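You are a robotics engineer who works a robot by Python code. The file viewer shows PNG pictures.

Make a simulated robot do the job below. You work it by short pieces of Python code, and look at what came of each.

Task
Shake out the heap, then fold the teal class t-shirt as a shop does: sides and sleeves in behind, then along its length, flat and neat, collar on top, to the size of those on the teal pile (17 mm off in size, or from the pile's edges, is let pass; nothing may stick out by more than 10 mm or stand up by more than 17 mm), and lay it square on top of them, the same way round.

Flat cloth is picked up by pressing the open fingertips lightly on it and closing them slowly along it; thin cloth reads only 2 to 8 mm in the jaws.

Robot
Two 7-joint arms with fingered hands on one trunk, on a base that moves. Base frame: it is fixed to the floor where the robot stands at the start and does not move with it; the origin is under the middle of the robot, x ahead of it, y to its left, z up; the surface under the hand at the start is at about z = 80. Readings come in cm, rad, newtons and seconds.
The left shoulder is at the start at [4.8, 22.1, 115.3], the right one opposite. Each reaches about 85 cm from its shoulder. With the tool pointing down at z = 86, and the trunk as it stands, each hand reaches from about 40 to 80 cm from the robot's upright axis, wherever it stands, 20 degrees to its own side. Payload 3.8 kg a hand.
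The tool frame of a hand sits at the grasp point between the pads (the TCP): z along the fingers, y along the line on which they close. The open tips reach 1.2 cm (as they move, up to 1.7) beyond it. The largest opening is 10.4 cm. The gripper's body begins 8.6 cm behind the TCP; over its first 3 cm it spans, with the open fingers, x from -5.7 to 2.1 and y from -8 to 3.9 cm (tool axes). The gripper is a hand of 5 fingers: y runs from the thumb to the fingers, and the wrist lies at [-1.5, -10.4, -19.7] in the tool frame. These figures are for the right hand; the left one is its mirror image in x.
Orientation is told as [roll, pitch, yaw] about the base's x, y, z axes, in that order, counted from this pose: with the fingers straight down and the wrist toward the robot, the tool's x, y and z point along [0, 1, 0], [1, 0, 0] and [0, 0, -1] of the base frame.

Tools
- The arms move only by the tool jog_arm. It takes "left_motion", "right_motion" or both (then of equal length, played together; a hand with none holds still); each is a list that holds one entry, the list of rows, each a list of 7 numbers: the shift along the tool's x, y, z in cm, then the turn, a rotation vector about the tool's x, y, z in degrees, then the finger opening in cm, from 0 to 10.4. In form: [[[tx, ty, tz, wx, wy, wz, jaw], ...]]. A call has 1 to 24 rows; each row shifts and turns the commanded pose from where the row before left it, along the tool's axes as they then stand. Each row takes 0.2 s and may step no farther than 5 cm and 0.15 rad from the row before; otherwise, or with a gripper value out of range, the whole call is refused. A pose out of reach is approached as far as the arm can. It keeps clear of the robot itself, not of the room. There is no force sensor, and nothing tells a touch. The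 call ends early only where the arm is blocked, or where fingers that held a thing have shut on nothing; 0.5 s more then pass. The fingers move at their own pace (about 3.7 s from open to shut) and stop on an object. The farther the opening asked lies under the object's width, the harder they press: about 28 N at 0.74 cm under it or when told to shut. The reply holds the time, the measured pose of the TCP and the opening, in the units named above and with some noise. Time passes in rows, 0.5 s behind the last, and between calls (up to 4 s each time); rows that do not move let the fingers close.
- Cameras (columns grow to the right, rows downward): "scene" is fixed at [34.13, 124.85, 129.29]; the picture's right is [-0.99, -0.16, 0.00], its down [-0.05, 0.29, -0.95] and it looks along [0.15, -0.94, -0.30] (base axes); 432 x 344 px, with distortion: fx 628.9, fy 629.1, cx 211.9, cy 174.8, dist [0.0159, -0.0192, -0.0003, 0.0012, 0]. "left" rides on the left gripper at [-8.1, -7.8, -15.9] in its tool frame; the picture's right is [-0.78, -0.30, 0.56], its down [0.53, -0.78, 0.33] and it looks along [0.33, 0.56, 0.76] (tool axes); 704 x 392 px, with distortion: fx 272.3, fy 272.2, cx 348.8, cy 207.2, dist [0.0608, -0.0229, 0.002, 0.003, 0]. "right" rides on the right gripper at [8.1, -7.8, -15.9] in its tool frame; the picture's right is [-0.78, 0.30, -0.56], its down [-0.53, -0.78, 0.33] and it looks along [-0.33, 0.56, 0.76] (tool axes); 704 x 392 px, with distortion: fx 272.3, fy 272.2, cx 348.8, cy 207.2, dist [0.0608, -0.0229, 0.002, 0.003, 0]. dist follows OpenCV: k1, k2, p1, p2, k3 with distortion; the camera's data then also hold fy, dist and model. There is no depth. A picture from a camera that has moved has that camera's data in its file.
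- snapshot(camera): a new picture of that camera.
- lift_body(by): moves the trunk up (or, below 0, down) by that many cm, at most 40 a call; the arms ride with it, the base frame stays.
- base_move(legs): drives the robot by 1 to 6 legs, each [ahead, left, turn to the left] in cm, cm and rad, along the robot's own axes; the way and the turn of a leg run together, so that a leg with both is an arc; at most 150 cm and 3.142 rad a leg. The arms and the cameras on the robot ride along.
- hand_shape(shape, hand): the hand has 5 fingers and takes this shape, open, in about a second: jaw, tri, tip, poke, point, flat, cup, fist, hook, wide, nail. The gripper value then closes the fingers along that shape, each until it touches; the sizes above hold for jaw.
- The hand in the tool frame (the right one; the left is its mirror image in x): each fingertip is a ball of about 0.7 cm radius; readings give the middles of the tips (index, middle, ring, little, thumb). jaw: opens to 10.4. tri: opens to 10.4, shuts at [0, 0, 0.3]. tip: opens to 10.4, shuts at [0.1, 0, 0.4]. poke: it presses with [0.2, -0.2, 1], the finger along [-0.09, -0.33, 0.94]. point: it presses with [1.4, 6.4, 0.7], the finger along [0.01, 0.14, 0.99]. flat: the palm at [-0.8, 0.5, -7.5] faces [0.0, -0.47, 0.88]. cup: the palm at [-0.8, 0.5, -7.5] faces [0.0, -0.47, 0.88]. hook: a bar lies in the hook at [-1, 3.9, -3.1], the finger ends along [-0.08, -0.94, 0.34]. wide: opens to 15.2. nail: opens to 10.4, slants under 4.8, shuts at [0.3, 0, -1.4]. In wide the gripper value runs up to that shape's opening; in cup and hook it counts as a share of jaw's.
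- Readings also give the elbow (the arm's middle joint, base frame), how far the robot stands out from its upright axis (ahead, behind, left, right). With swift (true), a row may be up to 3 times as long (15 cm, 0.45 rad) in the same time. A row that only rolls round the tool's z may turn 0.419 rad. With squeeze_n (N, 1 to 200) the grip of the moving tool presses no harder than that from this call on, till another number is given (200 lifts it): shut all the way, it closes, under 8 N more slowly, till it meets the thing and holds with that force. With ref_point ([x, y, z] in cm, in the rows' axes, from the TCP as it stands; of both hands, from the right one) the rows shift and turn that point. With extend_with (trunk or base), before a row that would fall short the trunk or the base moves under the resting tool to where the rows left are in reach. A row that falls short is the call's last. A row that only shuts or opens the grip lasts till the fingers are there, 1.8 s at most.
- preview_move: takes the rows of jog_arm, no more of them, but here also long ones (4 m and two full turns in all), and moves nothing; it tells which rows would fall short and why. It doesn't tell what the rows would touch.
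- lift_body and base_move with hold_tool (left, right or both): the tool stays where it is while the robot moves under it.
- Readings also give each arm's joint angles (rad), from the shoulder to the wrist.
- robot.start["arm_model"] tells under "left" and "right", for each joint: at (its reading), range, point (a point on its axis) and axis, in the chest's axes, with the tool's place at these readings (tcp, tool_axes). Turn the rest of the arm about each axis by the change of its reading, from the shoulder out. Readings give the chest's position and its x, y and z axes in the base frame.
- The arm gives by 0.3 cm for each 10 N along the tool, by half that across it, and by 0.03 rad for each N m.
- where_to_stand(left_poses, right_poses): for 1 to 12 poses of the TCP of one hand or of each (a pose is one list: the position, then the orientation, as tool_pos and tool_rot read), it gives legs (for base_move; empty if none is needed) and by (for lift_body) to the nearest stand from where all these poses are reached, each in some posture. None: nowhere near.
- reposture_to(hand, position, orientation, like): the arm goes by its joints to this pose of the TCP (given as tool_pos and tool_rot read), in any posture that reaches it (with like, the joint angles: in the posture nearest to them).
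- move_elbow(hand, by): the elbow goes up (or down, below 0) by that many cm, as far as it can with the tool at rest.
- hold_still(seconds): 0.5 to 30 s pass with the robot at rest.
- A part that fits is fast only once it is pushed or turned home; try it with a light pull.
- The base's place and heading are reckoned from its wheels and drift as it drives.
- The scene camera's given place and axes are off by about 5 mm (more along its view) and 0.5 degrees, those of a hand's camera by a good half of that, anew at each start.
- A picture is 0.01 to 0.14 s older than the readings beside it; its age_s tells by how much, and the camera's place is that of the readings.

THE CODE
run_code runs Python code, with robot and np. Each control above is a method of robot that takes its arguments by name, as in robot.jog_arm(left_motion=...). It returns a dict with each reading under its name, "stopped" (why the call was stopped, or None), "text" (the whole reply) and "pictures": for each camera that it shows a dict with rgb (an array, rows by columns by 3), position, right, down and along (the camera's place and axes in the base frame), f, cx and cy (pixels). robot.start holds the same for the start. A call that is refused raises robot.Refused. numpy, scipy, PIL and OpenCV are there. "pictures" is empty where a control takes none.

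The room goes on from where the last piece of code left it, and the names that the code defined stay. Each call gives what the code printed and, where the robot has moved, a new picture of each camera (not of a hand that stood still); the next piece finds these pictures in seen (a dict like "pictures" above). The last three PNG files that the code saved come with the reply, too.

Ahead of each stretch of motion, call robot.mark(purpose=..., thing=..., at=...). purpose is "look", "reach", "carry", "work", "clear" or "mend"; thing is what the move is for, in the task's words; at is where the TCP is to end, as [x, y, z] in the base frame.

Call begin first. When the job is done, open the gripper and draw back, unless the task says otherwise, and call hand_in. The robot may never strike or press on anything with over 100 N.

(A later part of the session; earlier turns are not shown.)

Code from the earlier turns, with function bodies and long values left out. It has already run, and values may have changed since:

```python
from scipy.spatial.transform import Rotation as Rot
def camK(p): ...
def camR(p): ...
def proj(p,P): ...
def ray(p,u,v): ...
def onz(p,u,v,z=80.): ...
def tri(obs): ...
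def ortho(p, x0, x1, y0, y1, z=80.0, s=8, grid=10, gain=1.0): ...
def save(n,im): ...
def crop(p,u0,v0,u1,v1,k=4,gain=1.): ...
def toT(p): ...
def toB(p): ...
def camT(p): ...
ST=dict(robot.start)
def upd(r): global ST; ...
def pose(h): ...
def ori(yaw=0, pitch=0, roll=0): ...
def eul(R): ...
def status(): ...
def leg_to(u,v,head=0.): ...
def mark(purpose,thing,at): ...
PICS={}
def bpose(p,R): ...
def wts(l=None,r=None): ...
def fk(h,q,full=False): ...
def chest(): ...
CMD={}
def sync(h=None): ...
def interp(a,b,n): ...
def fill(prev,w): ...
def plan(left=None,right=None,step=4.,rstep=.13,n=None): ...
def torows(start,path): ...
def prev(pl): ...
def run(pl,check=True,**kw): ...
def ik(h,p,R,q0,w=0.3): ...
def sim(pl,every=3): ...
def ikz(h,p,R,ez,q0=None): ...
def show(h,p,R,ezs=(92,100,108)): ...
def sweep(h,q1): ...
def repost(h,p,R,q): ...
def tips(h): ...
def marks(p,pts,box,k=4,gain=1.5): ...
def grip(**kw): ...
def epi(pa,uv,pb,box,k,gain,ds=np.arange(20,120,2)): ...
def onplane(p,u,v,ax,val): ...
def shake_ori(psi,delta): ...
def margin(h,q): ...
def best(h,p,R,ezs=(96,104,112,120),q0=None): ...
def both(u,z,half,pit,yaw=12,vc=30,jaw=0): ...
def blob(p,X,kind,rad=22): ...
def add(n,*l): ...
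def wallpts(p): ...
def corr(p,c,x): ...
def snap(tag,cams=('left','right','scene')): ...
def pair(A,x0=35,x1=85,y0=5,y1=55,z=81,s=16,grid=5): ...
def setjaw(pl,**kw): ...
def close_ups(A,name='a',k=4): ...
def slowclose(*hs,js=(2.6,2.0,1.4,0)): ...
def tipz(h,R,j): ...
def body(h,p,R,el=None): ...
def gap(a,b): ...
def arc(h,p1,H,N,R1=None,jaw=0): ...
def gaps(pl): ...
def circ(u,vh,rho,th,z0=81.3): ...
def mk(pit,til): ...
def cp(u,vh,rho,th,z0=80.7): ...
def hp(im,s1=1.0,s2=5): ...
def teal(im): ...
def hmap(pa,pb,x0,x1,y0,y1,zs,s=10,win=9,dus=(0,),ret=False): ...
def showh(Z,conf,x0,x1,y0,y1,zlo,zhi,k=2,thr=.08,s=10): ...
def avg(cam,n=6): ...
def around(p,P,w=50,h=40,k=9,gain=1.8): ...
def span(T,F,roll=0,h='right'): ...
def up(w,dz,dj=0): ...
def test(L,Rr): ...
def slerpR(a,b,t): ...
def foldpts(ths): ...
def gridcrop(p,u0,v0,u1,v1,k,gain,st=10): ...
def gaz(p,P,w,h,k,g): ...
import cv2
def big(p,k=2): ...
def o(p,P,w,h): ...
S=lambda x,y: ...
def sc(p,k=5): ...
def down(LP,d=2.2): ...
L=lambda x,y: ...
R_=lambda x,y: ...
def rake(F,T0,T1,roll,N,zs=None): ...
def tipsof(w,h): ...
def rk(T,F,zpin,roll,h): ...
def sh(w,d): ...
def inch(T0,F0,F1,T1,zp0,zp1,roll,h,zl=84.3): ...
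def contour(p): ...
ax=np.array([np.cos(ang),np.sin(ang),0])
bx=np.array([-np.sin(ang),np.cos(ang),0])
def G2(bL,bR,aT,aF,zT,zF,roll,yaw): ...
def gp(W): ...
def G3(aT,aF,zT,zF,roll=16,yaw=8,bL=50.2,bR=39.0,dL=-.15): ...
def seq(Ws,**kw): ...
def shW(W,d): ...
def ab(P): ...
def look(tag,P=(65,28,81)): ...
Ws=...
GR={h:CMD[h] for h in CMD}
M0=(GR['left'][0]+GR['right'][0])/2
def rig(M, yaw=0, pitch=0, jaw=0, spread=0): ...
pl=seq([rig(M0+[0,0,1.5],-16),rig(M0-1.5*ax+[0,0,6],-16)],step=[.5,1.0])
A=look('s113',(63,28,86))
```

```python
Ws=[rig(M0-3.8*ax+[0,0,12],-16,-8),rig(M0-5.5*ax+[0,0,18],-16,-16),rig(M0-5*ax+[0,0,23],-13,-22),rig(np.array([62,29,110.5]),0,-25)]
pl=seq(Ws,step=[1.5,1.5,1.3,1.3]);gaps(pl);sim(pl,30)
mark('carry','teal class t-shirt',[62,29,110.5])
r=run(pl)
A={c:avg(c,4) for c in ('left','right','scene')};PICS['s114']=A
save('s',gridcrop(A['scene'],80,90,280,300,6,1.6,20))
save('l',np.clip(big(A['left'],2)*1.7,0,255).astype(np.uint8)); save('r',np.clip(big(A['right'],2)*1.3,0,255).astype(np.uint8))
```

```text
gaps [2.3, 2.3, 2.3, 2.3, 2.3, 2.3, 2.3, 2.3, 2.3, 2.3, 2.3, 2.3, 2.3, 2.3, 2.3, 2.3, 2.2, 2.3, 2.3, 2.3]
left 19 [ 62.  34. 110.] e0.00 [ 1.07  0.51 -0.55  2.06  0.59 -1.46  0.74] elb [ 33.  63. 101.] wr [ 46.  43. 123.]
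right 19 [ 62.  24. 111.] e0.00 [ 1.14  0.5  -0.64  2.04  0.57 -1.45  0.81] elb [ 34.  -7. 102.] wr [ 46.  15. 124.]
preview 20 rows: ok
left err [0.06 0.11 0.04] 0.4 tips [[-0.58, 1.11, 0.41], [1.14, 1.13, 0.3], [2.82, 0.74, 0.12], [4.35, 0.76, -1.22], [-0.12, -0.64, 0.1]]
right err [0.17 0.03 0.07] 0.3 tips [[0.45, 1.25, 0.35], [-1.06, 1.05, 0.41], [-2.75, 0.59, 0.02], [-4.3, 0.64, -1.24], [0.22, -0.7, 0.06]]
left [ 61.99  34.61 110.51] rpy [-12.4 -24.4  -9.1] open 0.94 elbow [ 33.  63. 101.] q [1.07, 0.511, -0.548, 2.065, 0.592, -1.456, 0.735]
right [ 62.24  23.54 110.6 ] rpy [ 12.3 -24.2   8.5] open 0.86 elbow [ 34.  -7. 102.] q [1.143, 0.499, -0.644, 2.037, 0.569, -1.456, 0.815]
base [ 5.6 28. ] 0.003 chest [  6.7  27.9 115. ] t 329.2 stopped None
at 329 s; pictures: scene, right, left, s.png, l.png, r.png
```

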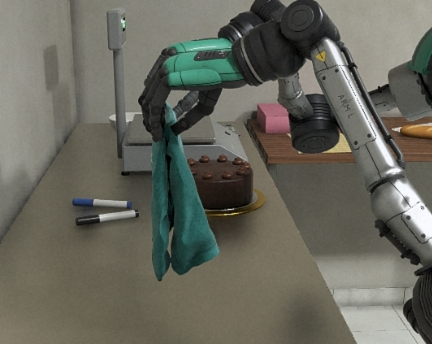

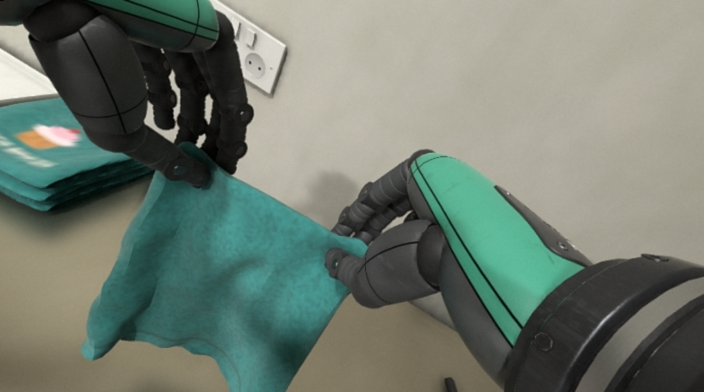

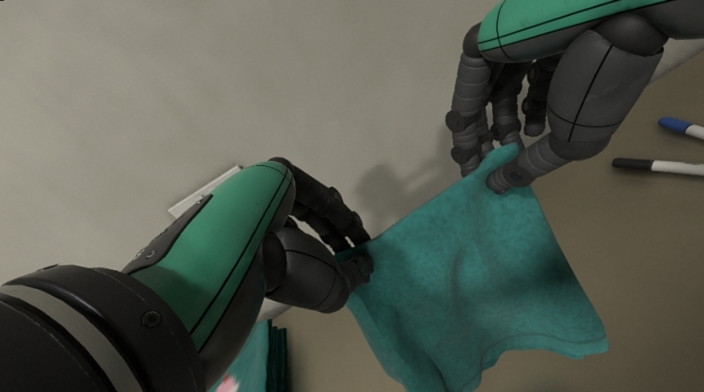

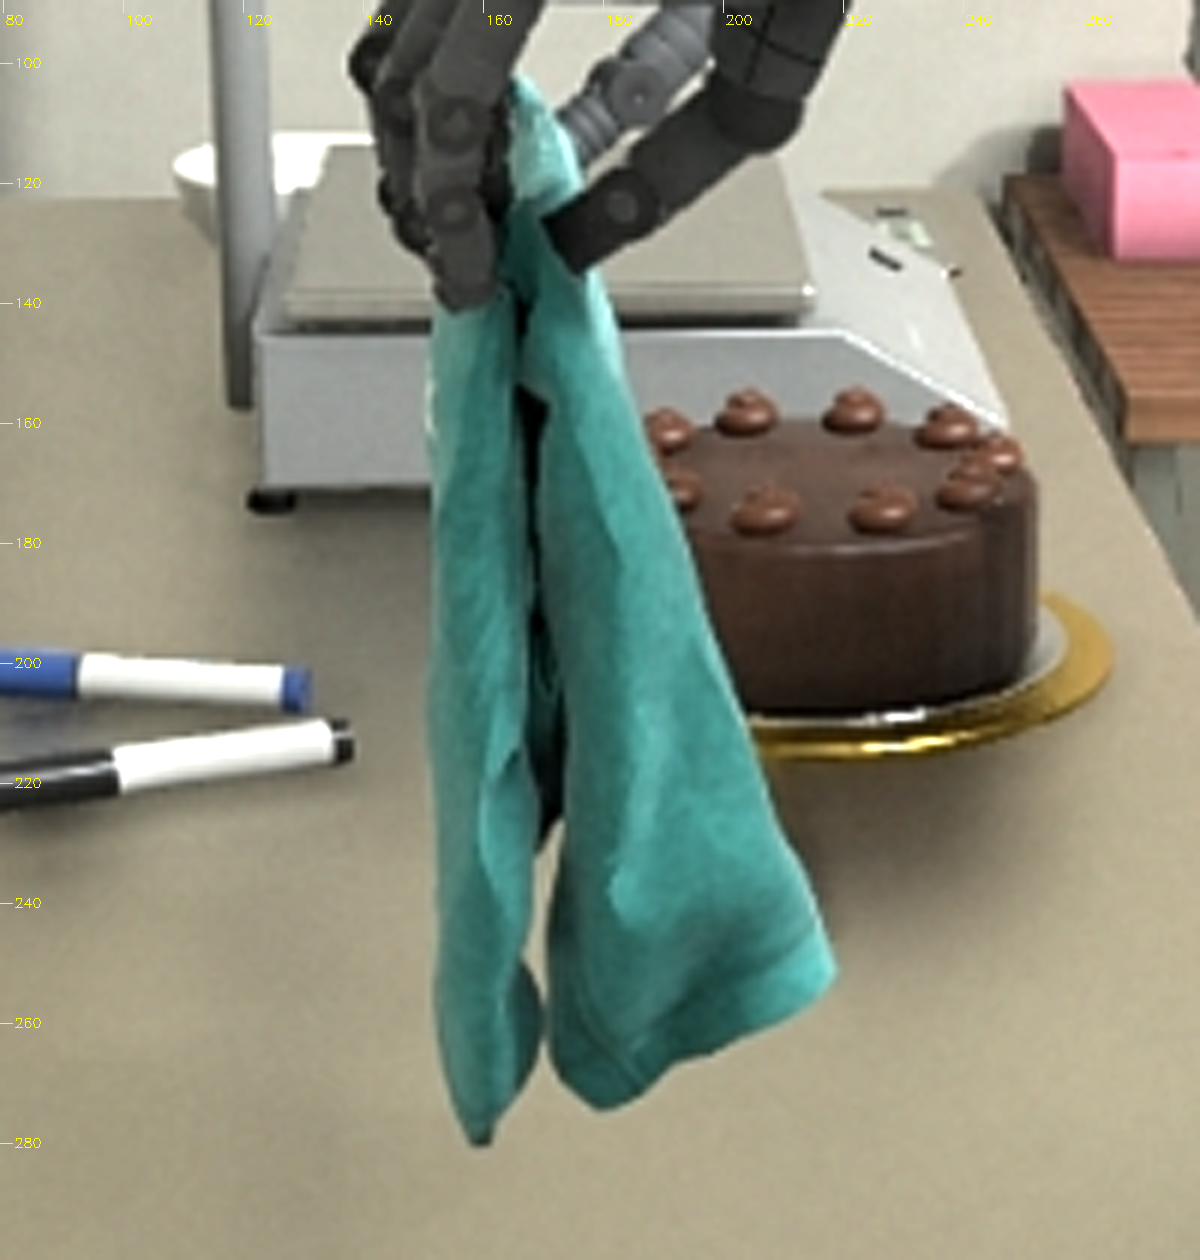

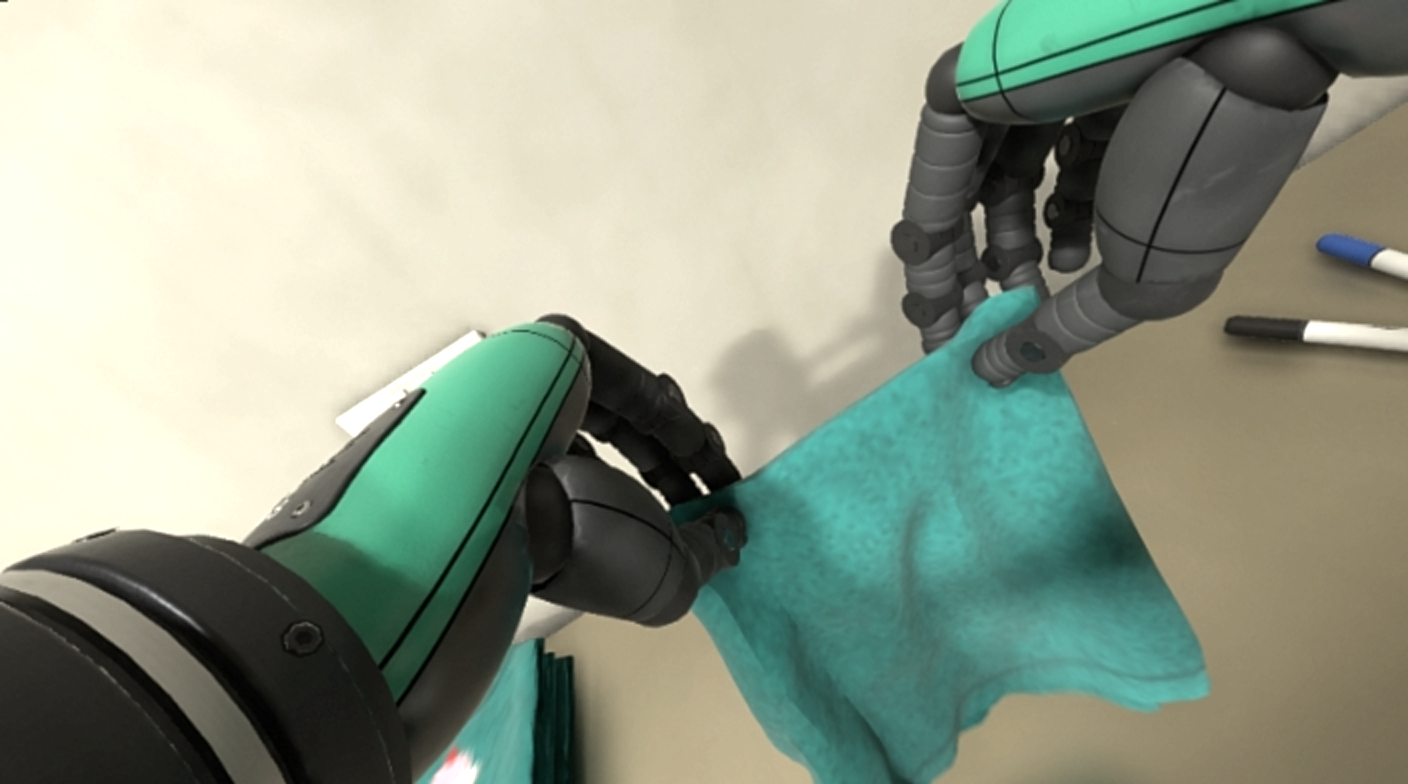

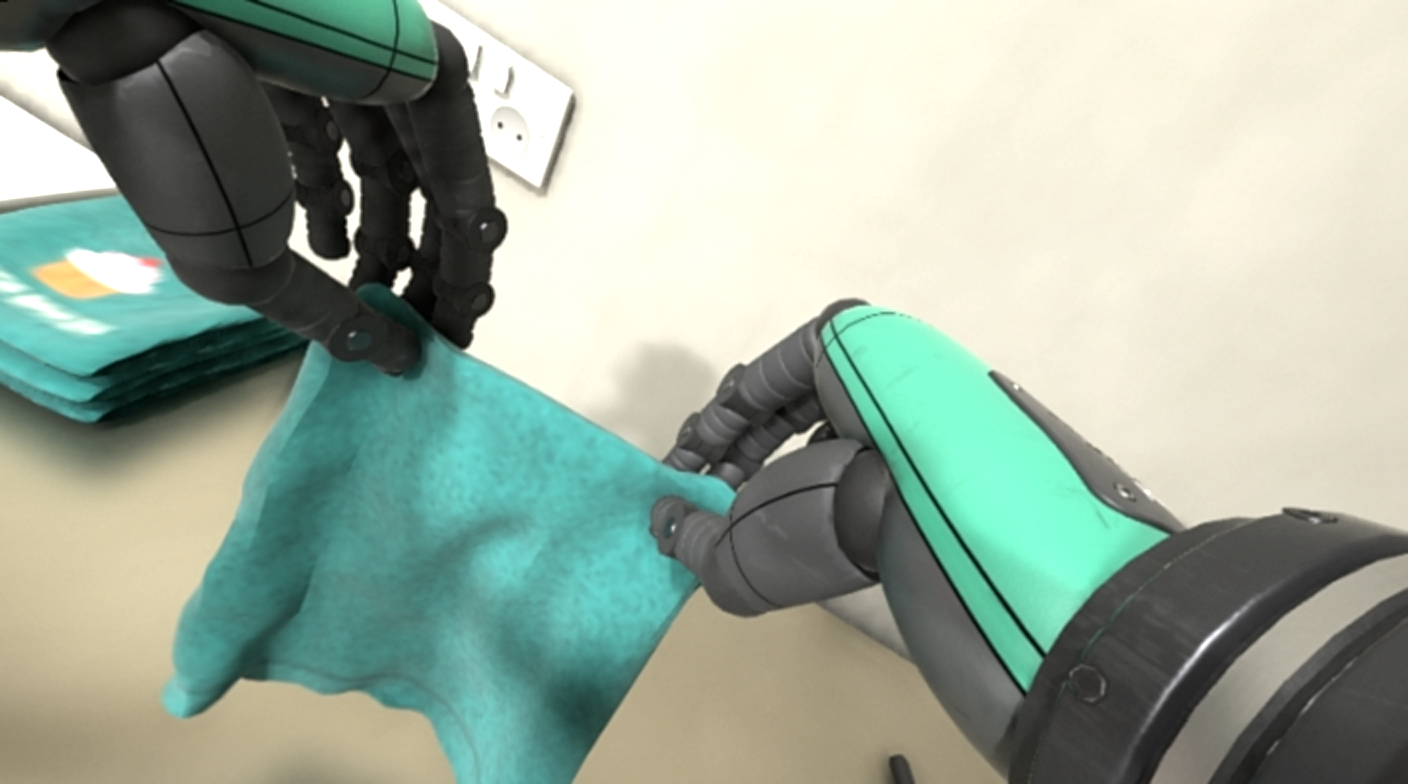

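```python
A={c:avg(c,6) for c in ('left','right','scene')};PICS['s114']=A
S=lambda x,y:(A['scene'],x,y);L=lambda x,y:(A['left'],x,y);R_=lambda x,y:(A['right'],x,y)
for nm,obs in [('hemR',[S(218,252),L(603,345)]),('hemL',[S(180,274),R_(90,358)]),('hemL2',[S(186,272),R_(83,347)])]:
    X,e=tri(obs);print(nm,X.round(1),np.round(e,2))
def onv(p,x,y,v):
    d=ray(p,x,y);return p['position']+d*(v-p['position'][1])/d[1]
for nm,x,y,v in [('hornL',160,280.5,34),('collarside',152,250,37),('collar mid',152,200,37),('top',165,122,36.5)]: print(nm,onv(A['scene'],x,y,v).round(1))
def orthoU(p,u,v0,v1,z0,z1,s=25,gain=1.6):
    V,Z=np.meshgrid(np.arange(v1,v0,-1/s),np.arange(z1,z0,-1/s))
    P=np.c_[np.full(V.size,u),V.ravel(),Z.ravel()];uv=proj(p,P).astype(np.float32)
    im=cv2.remap(p['rgb'],uv[:,0].reshape(V.shape),uv[:,1].reshape(V.shape),cv2.INTER_CUBIC);im=np.clip(im*gain,0,255).astype(np.uint8)
    for v in range(int(v0),int(v1),2): x=int((v1-v)*s);cv2.line(im,(x,0),(x,im.shape[0]),(200,200,0),1);cv2.putText(im,str(v),(x+2,12),0,.4,(255,255,0),1)
    for z in range(int(z0),int(z1),2): y=int((z1-z)*s);cv2.line(im,(0,y),(im.shape[1],y),(200,200,0),1);cv2.putText(im,str(z),(2,y-2),0,.4,(255,255,0),1)
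    return im
save('p',np.hstack([orthoU(A[c],60.5,14,44,84,116) for c in('left','right')]))
```

```text
hemR [56.5 20.7 88.1] [2.13 2.13]
hemL [58.8 37.  90.7] [2.1 2.1]
hemL2 [58.4 37.9 91.5] [1.62 1.62]
hornL [63.6 34.  88.9]
collarside [64.5 37.  94.9]
collar mid [ 64.3  37.  102. ]
top [ 62.3  36.5 112.2]
at 330 s; pictures: p.png
```

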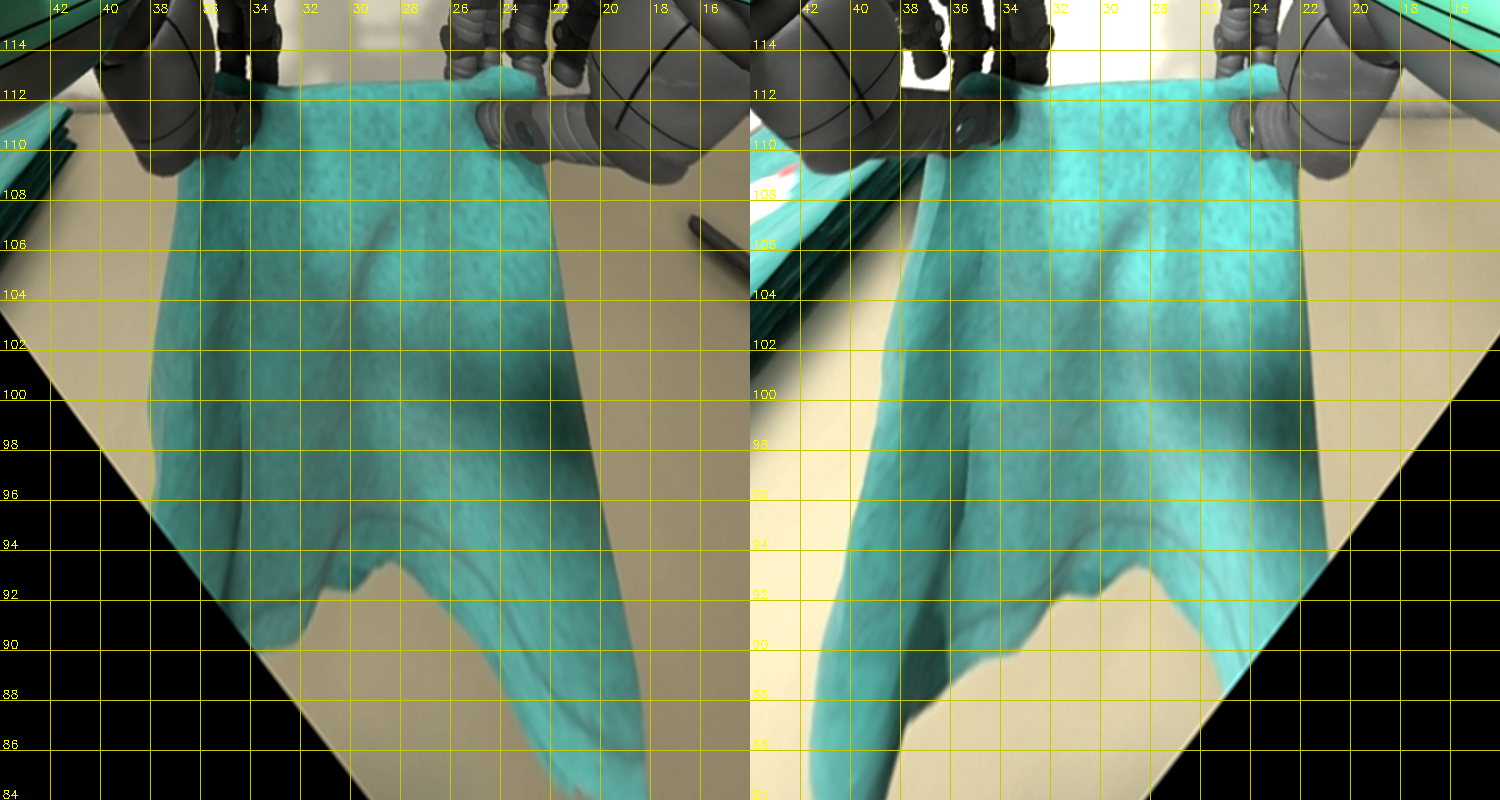

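```python
def epi(A,pts,box=(120,90,250,300),k=6,gain=1.6):
    im=gridcrop(A['scene'],*box,k,gain,20).copy();cols=[(255,0,0),(255,255,0),(0,0,255),(255,0,255),(255,255,255)]
    for (p,x,y),c in zip(pts,cols):
        d=ray(p,x,y);P=np.array([p['position']+d*t for t in np.arange(20,50,1.)]);uv=proj(A['scene'],P)
        for q,Pq in zip(uv,P):
            xy=(int((q[0]-box[0]+.5)*k),int((q[1]-box[1]+.5)*k));cv2.circle(im,xy,2,c,-1)
    return im
pts=[L(603,345),R_(90,358),R_(160,341),L(510,346)]
save('s',epi(A,pts))
save('l',np.clip(big(A['left'],2)*1.7,0,255).astype(np.uint8)); save('r',np.clip(big(A['right'],2)*1.3,0,255).astype(np.uint8))
for nm,obs in [('a',[S(218,252),R_(90,358)]),('b',[S(180,274),L(603,345)])]:
    X,e=tri(obs);print(nm,X.round(1),np.round(e,2))
```

```text
a [55.6 36.  94. ] [0.04 0.04]
b [60.8 17.7 81.8] [0.02 0.02]
at 330 s; pictures: s.png, l.png, r.png
```

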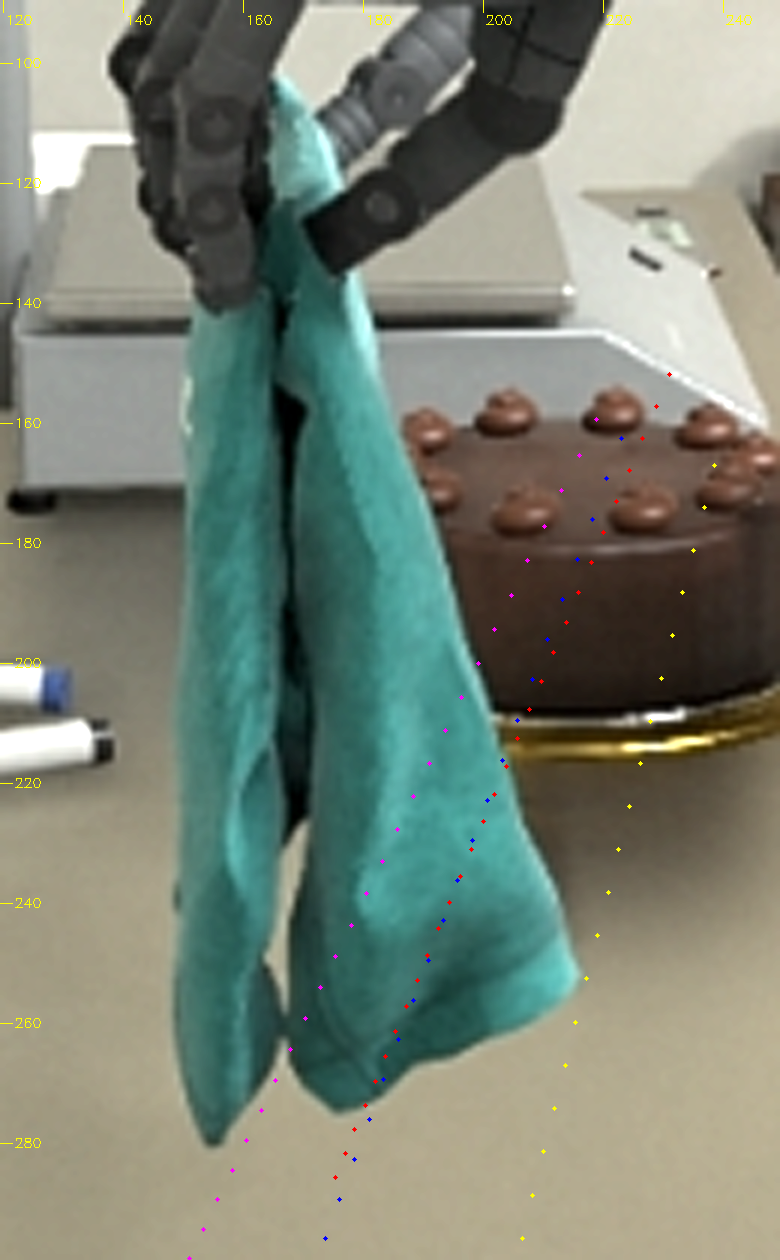

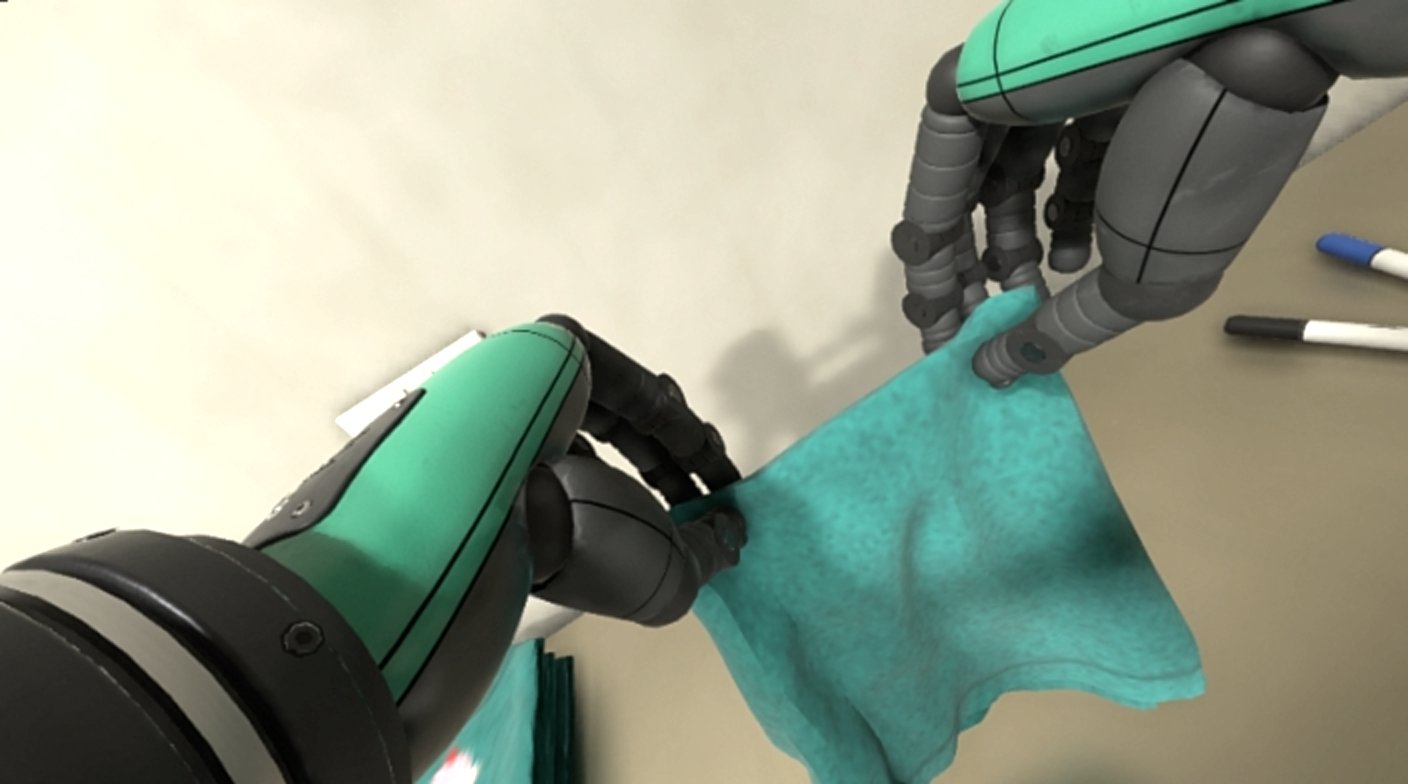

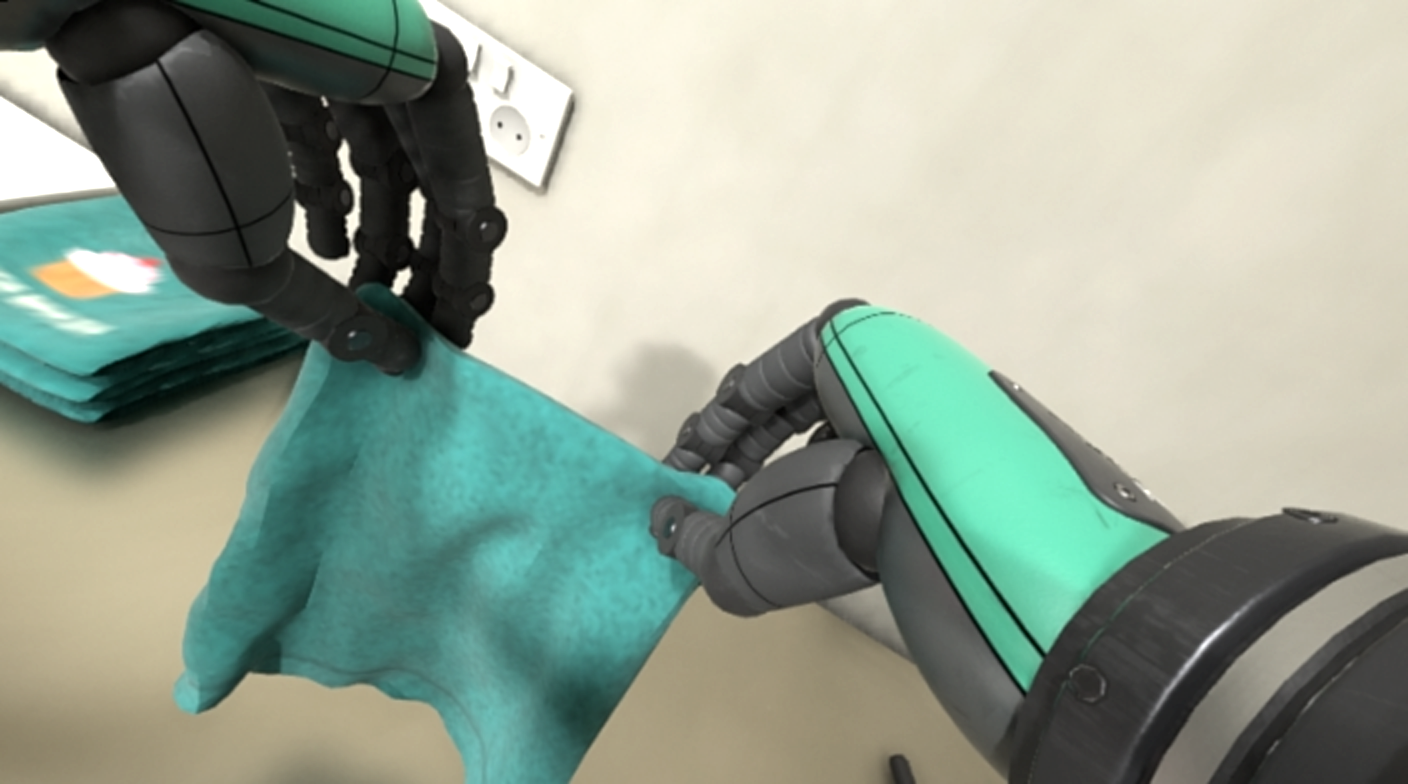

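```python
def rig2(M,pitch,tw=0,yaw=0,spread=0,jaw=0,roll=0):
    W=rig(M,yaw,pitch,jaw,spread)
    for h,s in(('left',1),('right',-1)):
        p,R,j=W[h]
        # twist about the packet's hanging axis (tool z of an unrolled hand)
        k=Rot.from_euler('z',yaw,degrees=True).as_matrix()@Rot.from_euler('y',pitch,degrees=True).as_matrix()
        Q=Rot.from_rotvec(k@np.array([0,0,1.])*np.radians(-s*tw)).as_matrix()@Rot.from_rotvec(k@np.array([1.,0,0])*np.radians(-s*roll)).as_matrix()
        W[h]=(p,Q@R,j)
    return W
Ws=[rig2([66,29,110.5],-58,0)]
pl=seq(Ws,rstep=.08);gaps(pl);sim(pl,30)
mark('carry','teal class t-shirt',[66,29,110.5])
r=run(pl)
def hang(tag):
    A={c:avg(c,3) for c in ('left','right','scene')};PICS[tag]=A
    save('s',gridcrop(A['scene'],40,90,240,300,5,1.6,20))
    save('l',np.clip(big(A['left'],1.5)*1.7,0,255).astype(np.uint8)); save('r',np.clip(big(A['right'],1.5)*1.3,0,255).astype(np.uint8));return A
A=hang('s115')
```

```text
gaps [2.3, 2.3, 2.3, 2.3, 2.3, 2.3, 2.3, 2.3]
left 7 [ 66.  34. 110.] e0.00 [ 0.76  0.56 -0.58  2.12 -0.01 -0.82  0.79] elb [27. 64. 95.] wr [ 45.  43. 112.]
right 7 [ 66.  24. 111.] e0.00 [ 0.85  0.57 -0.69  2.1  -0.08 -0.86  0.91] elb [29. -8. 97.] wr [ 45.  15. 113.]
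preview 8 rows: ok
left err [0.09 0.04 0.02] 0.4 tips [[-0.58, 1.11, 0.41], [1.07, 1.19, 0.37], [2.82, 0.74, 0.12], [4.35, 0.76, -1.22], [-0.12, -0.64, 0.1]]
right err [ 0.2   0.07 -0.05] 0.3 tips [[0.45, 1.25, 0.35], [-1.07, 1.15, 0.4], [-2.75, 0.59, 0.02], [-4.3, 0.64, -1.24], [0.25, -0.6, 0.06]]
left [ 66.05  34.53 110.46] rpy [ -3.9 -56.8 -14.8] open 0.86 elbow [27. 64. 95.] q [0.766, 0.569, -0.581, 2.121, -0.003, -0.806, 0.799]
right [ 66.24  23.57 110.51] rpy [  3.9 -56.5  14.3] open 0.86 elbow [29. -8. 97.] q [0.866, 0.576, -0.703, 2.098, -0.077, -0.864, 0.918]
base [ 5.6 28. ] 0.003 chest [  6.7  27.9 115. ] t 332.6 stopped None
at 333 s; pictures: scene, right, left, s.png, l.png, r.png
```

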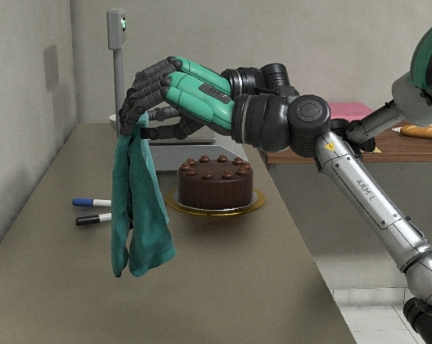

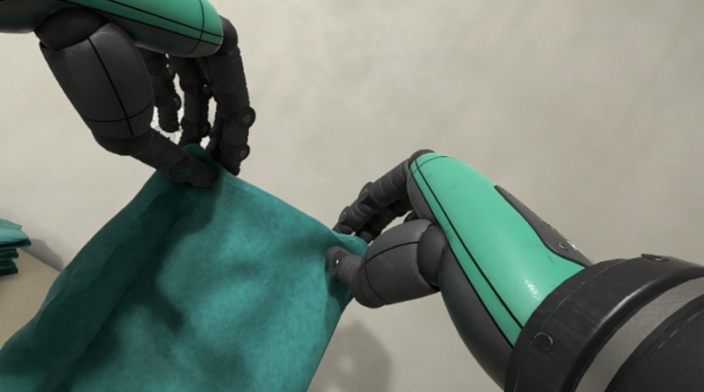

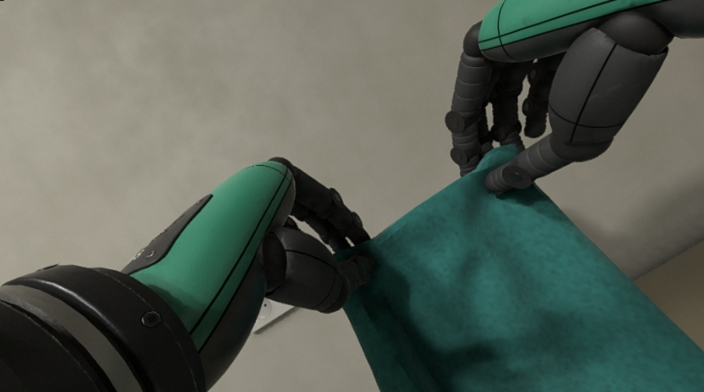

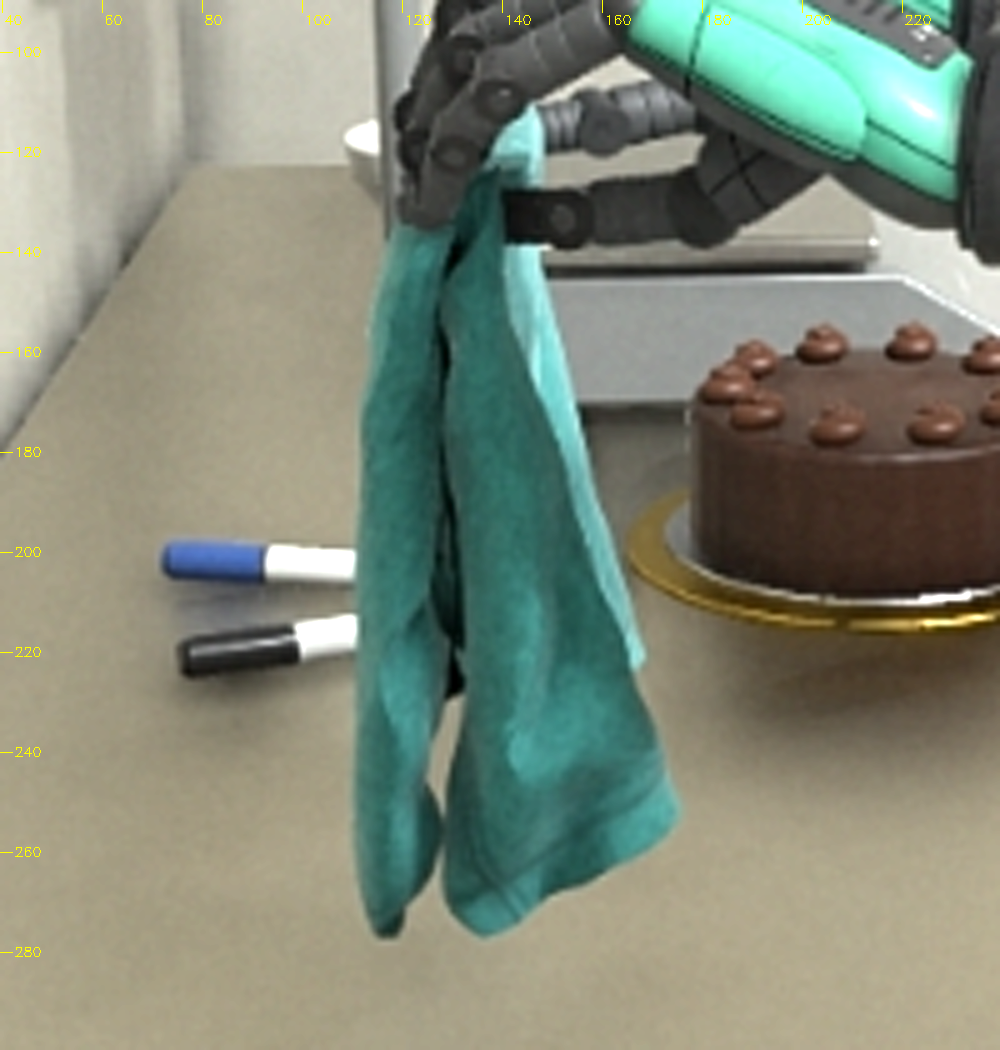

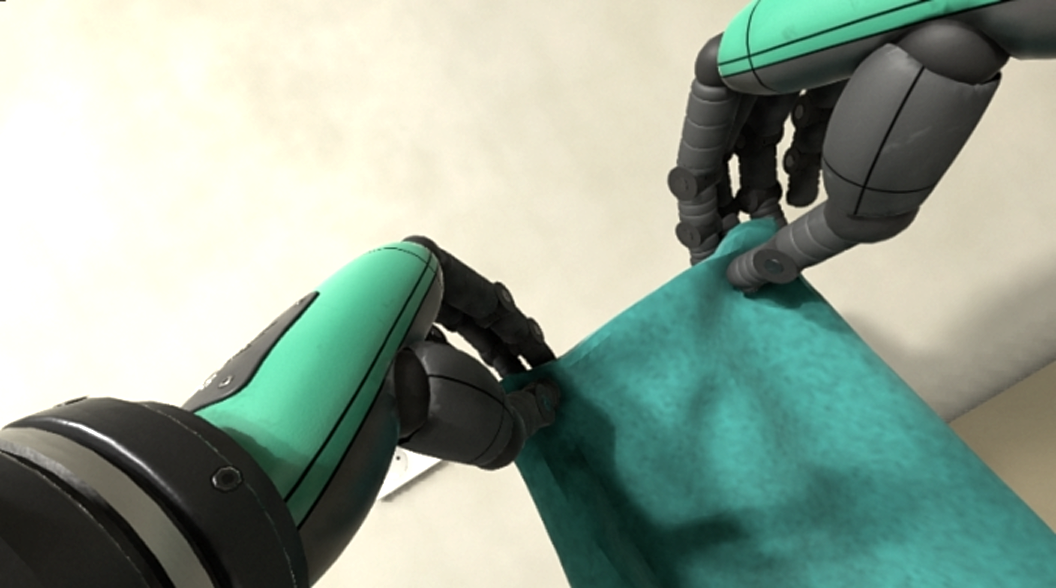

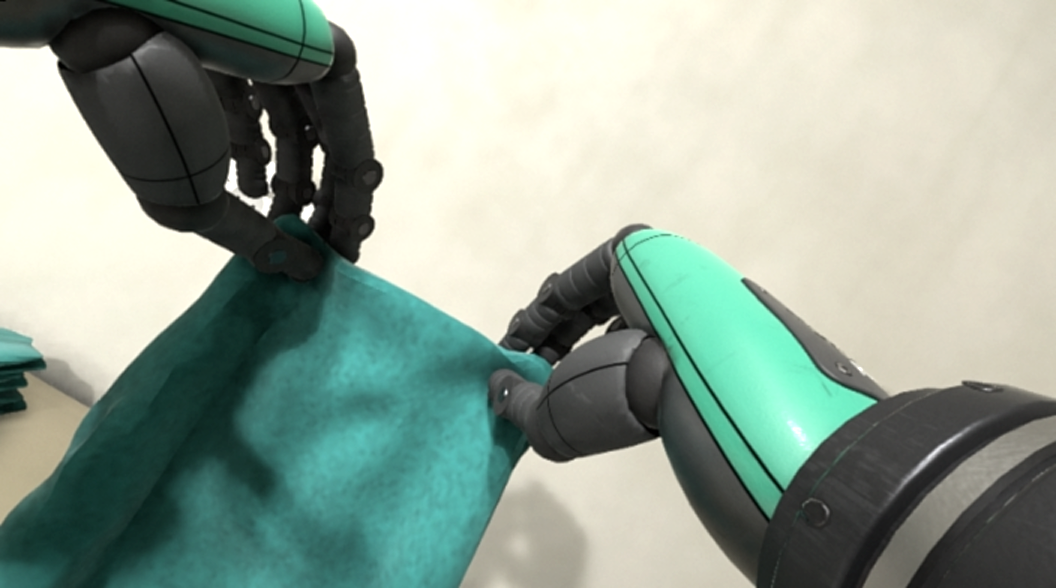

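```python
A={c:avg(c,8) for c in ('scene',)};s=A['scene']
save('s',gridcrop(s,95,170,195,290,12,1.9,10))
pinch=pose('left')[0]
for v in (35,36,37):
    C=onv(s,175.5,252,v); print('C',C.round(1),np.linalg.norm(C-pinch).round(1))
C=onv(s,175.5,252,36)
for v in np.arange(30,43,1.5):
    D=onv(s,134,277,v); print(v,D.round(1),'to C',np.linalg.norm(D-C).round(1),'to pinch',np.linalg.norm(D-pinch).round(1))
for v in (33,34,35): print('horn',onv(s,117,277,v).round(1))
for v in (20,21,22,23): print('R',onv(s,168,222,v).round(1),np.linalg.norm(onv(s,168,222,v)-pose('right')[0]).round(1))
```

```text
C [61.4 35.  93.7] 17.4
C [61.4 36.  94.1] 17.1
C [61.4 37.  94.6] 16.8
30.0 [67.6 30.  87.6] to C 10.8 to pinch 23.4
31.5 [67.4 31.5 88.3] to C 9.5 to pinch 22.4
33.0 [67.3 33.  89.1] to C 8.4 to pinch 21.5
34.5 [67.2 34.5 89.8] to C 7.4 to pinch 20.7
36.0 [67.1 36.  90.6] to C 6.7 to pinch 20.0
37.5 [67.  37.5 91.3] to C 6.4 to pinch 19.4
39.0 [66.8 39.  92. ] to C 6.6 to pinch 19.0
40.5 [66.7 40.5 92.8] to C 7.1 to pinch 18.7
42.0 [66.6 42.  93.5] to C 8.0 to pinch 18.5
horn [69.7 33.  89.1]
horn [69.6 34.  89.6]
horn [69.5 35.  90.1]
R [62.6 20.  92.2] 19.0
R [62.6 21.  92.6] 18.5
R [62.5 22.  93. ] 18.0
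R [62.5 23.  93.4] 17.6
at 336 s; pictures: s.png
```

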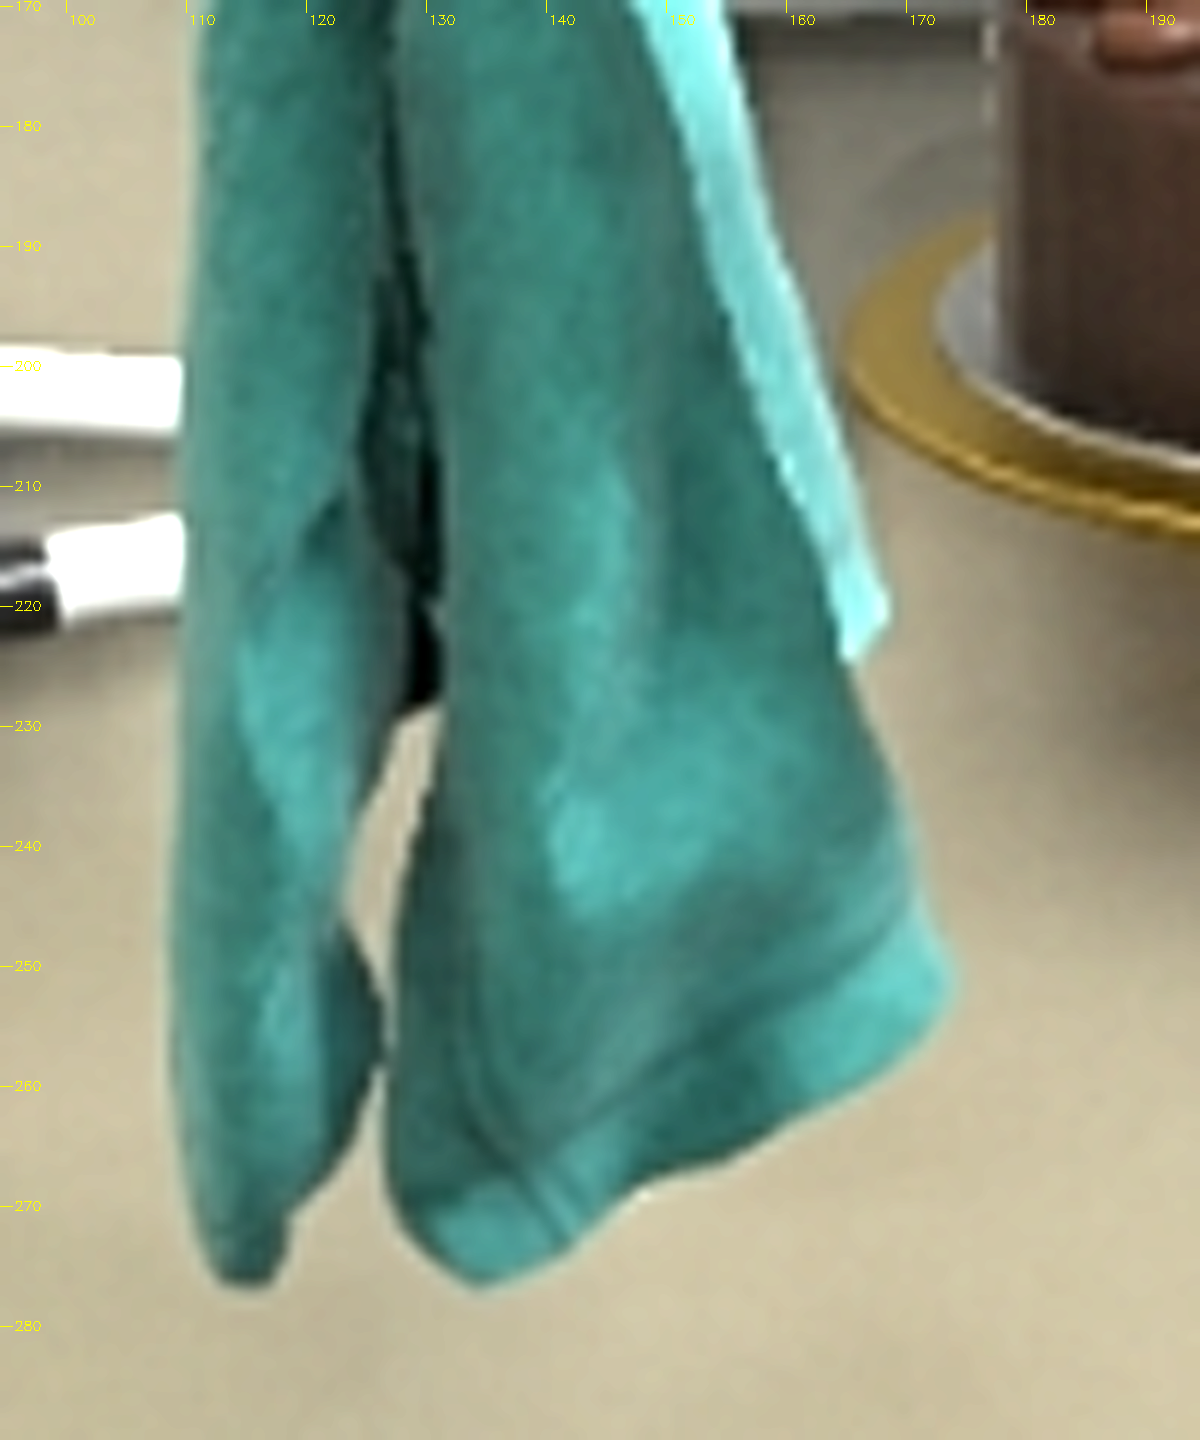

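```python
c=[]
for k,A_ in PICS.items():
    for cam in('left','right'):
        if cam in A_:
            p=A_[cam];n=0
            for P in [(30,100,85),(45,100,85),(60,100,85),(30,100,40),(20,110,60),(45,110,90),(70,100,90)]:
                P=np.array(P,float)
                d=P-p['position']
                if d@p['along']/np.linalg.norm(d)>.6:
                    uv=proj(p,P[None])[0]
                    n+= (0<uv[0]<704 and 0<uv[1]<392)
            if n>=2:c.append((n,k,cam,p['position'].round(0)))
c.sort(key=lambda x:-x[0]);print(c[:14])
sel=c[:6]
ims=[np.clip(PICS[k][cam]['rgb']*1.2,0,255).astype(np.uint8) for n,k,cam,_ in sel]
while len(ims)<6: ims.append(ims[-1]*0)
save('m',np.vstack([np.hstack(ims[i:i+2]) for i in (0,2,4)]))
print(ST.keys())
```

```text
[(np.int64(5), 's1', 'left', array([ 28.,  67., 121.])), (np.int64(4), 's2', 'left', array([ 35.,  64., 111.])), (np.int64(4), 's83', 'right', array([41., 17., 94.])), (np.int64(4), 's84', 'right', array([41., 15., 94.])), (np.int64(4), 's85', 'right', array([42., 17., 94.])), (np.int64(4), 's86', 'right', array([42., 15., 94.])), (np.int64(3), 's46', 'right', array([43., 18., 94.])), (np.int64(2), 's36', 'right', array([ 41.,  34., 102.])), (np.int64(2), 's37', 'right', array([39., 41., 95.])), (np.int64(2), 's44', 'right', array([43., 19., 97.])), (np.int64(2), 's45', 'right', array([43., 19., 97.])), (np.int64(2), 's47', 'right', array([43., 14., 92.])), (np.int64(2), 's53', 'right', array([43., 23., 97.])), (np.int64(2), 's77', 'right', array([41., 14., 93.]))]
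dict_keys(['stopped', 'text', 'clock', 'left_tool_pos', 'left_tool_rot', 'left_opening', 'left_shape', 'left_fingertips', 'left_joint angles', 'left_elbow', 'right_tool_pos', 'right_tool_rot', 'right_opening', 'right_shape', 'right_fingertips', 'right_joint angles', 'right_elbow', 'trunk travel left (down, up)', 'robot x, y, heading', 'stands out', 'chest position', 'chest axes', 'pictures', 'arm_model', "left joints allow a turn about the tool's z of", "right joints allow a turn about the tool's z of", 'stopped in row 4 (right hand)', 'stopped in row 11 (left hand)', 'taken'])
at 336 s; pictures: m.png
```

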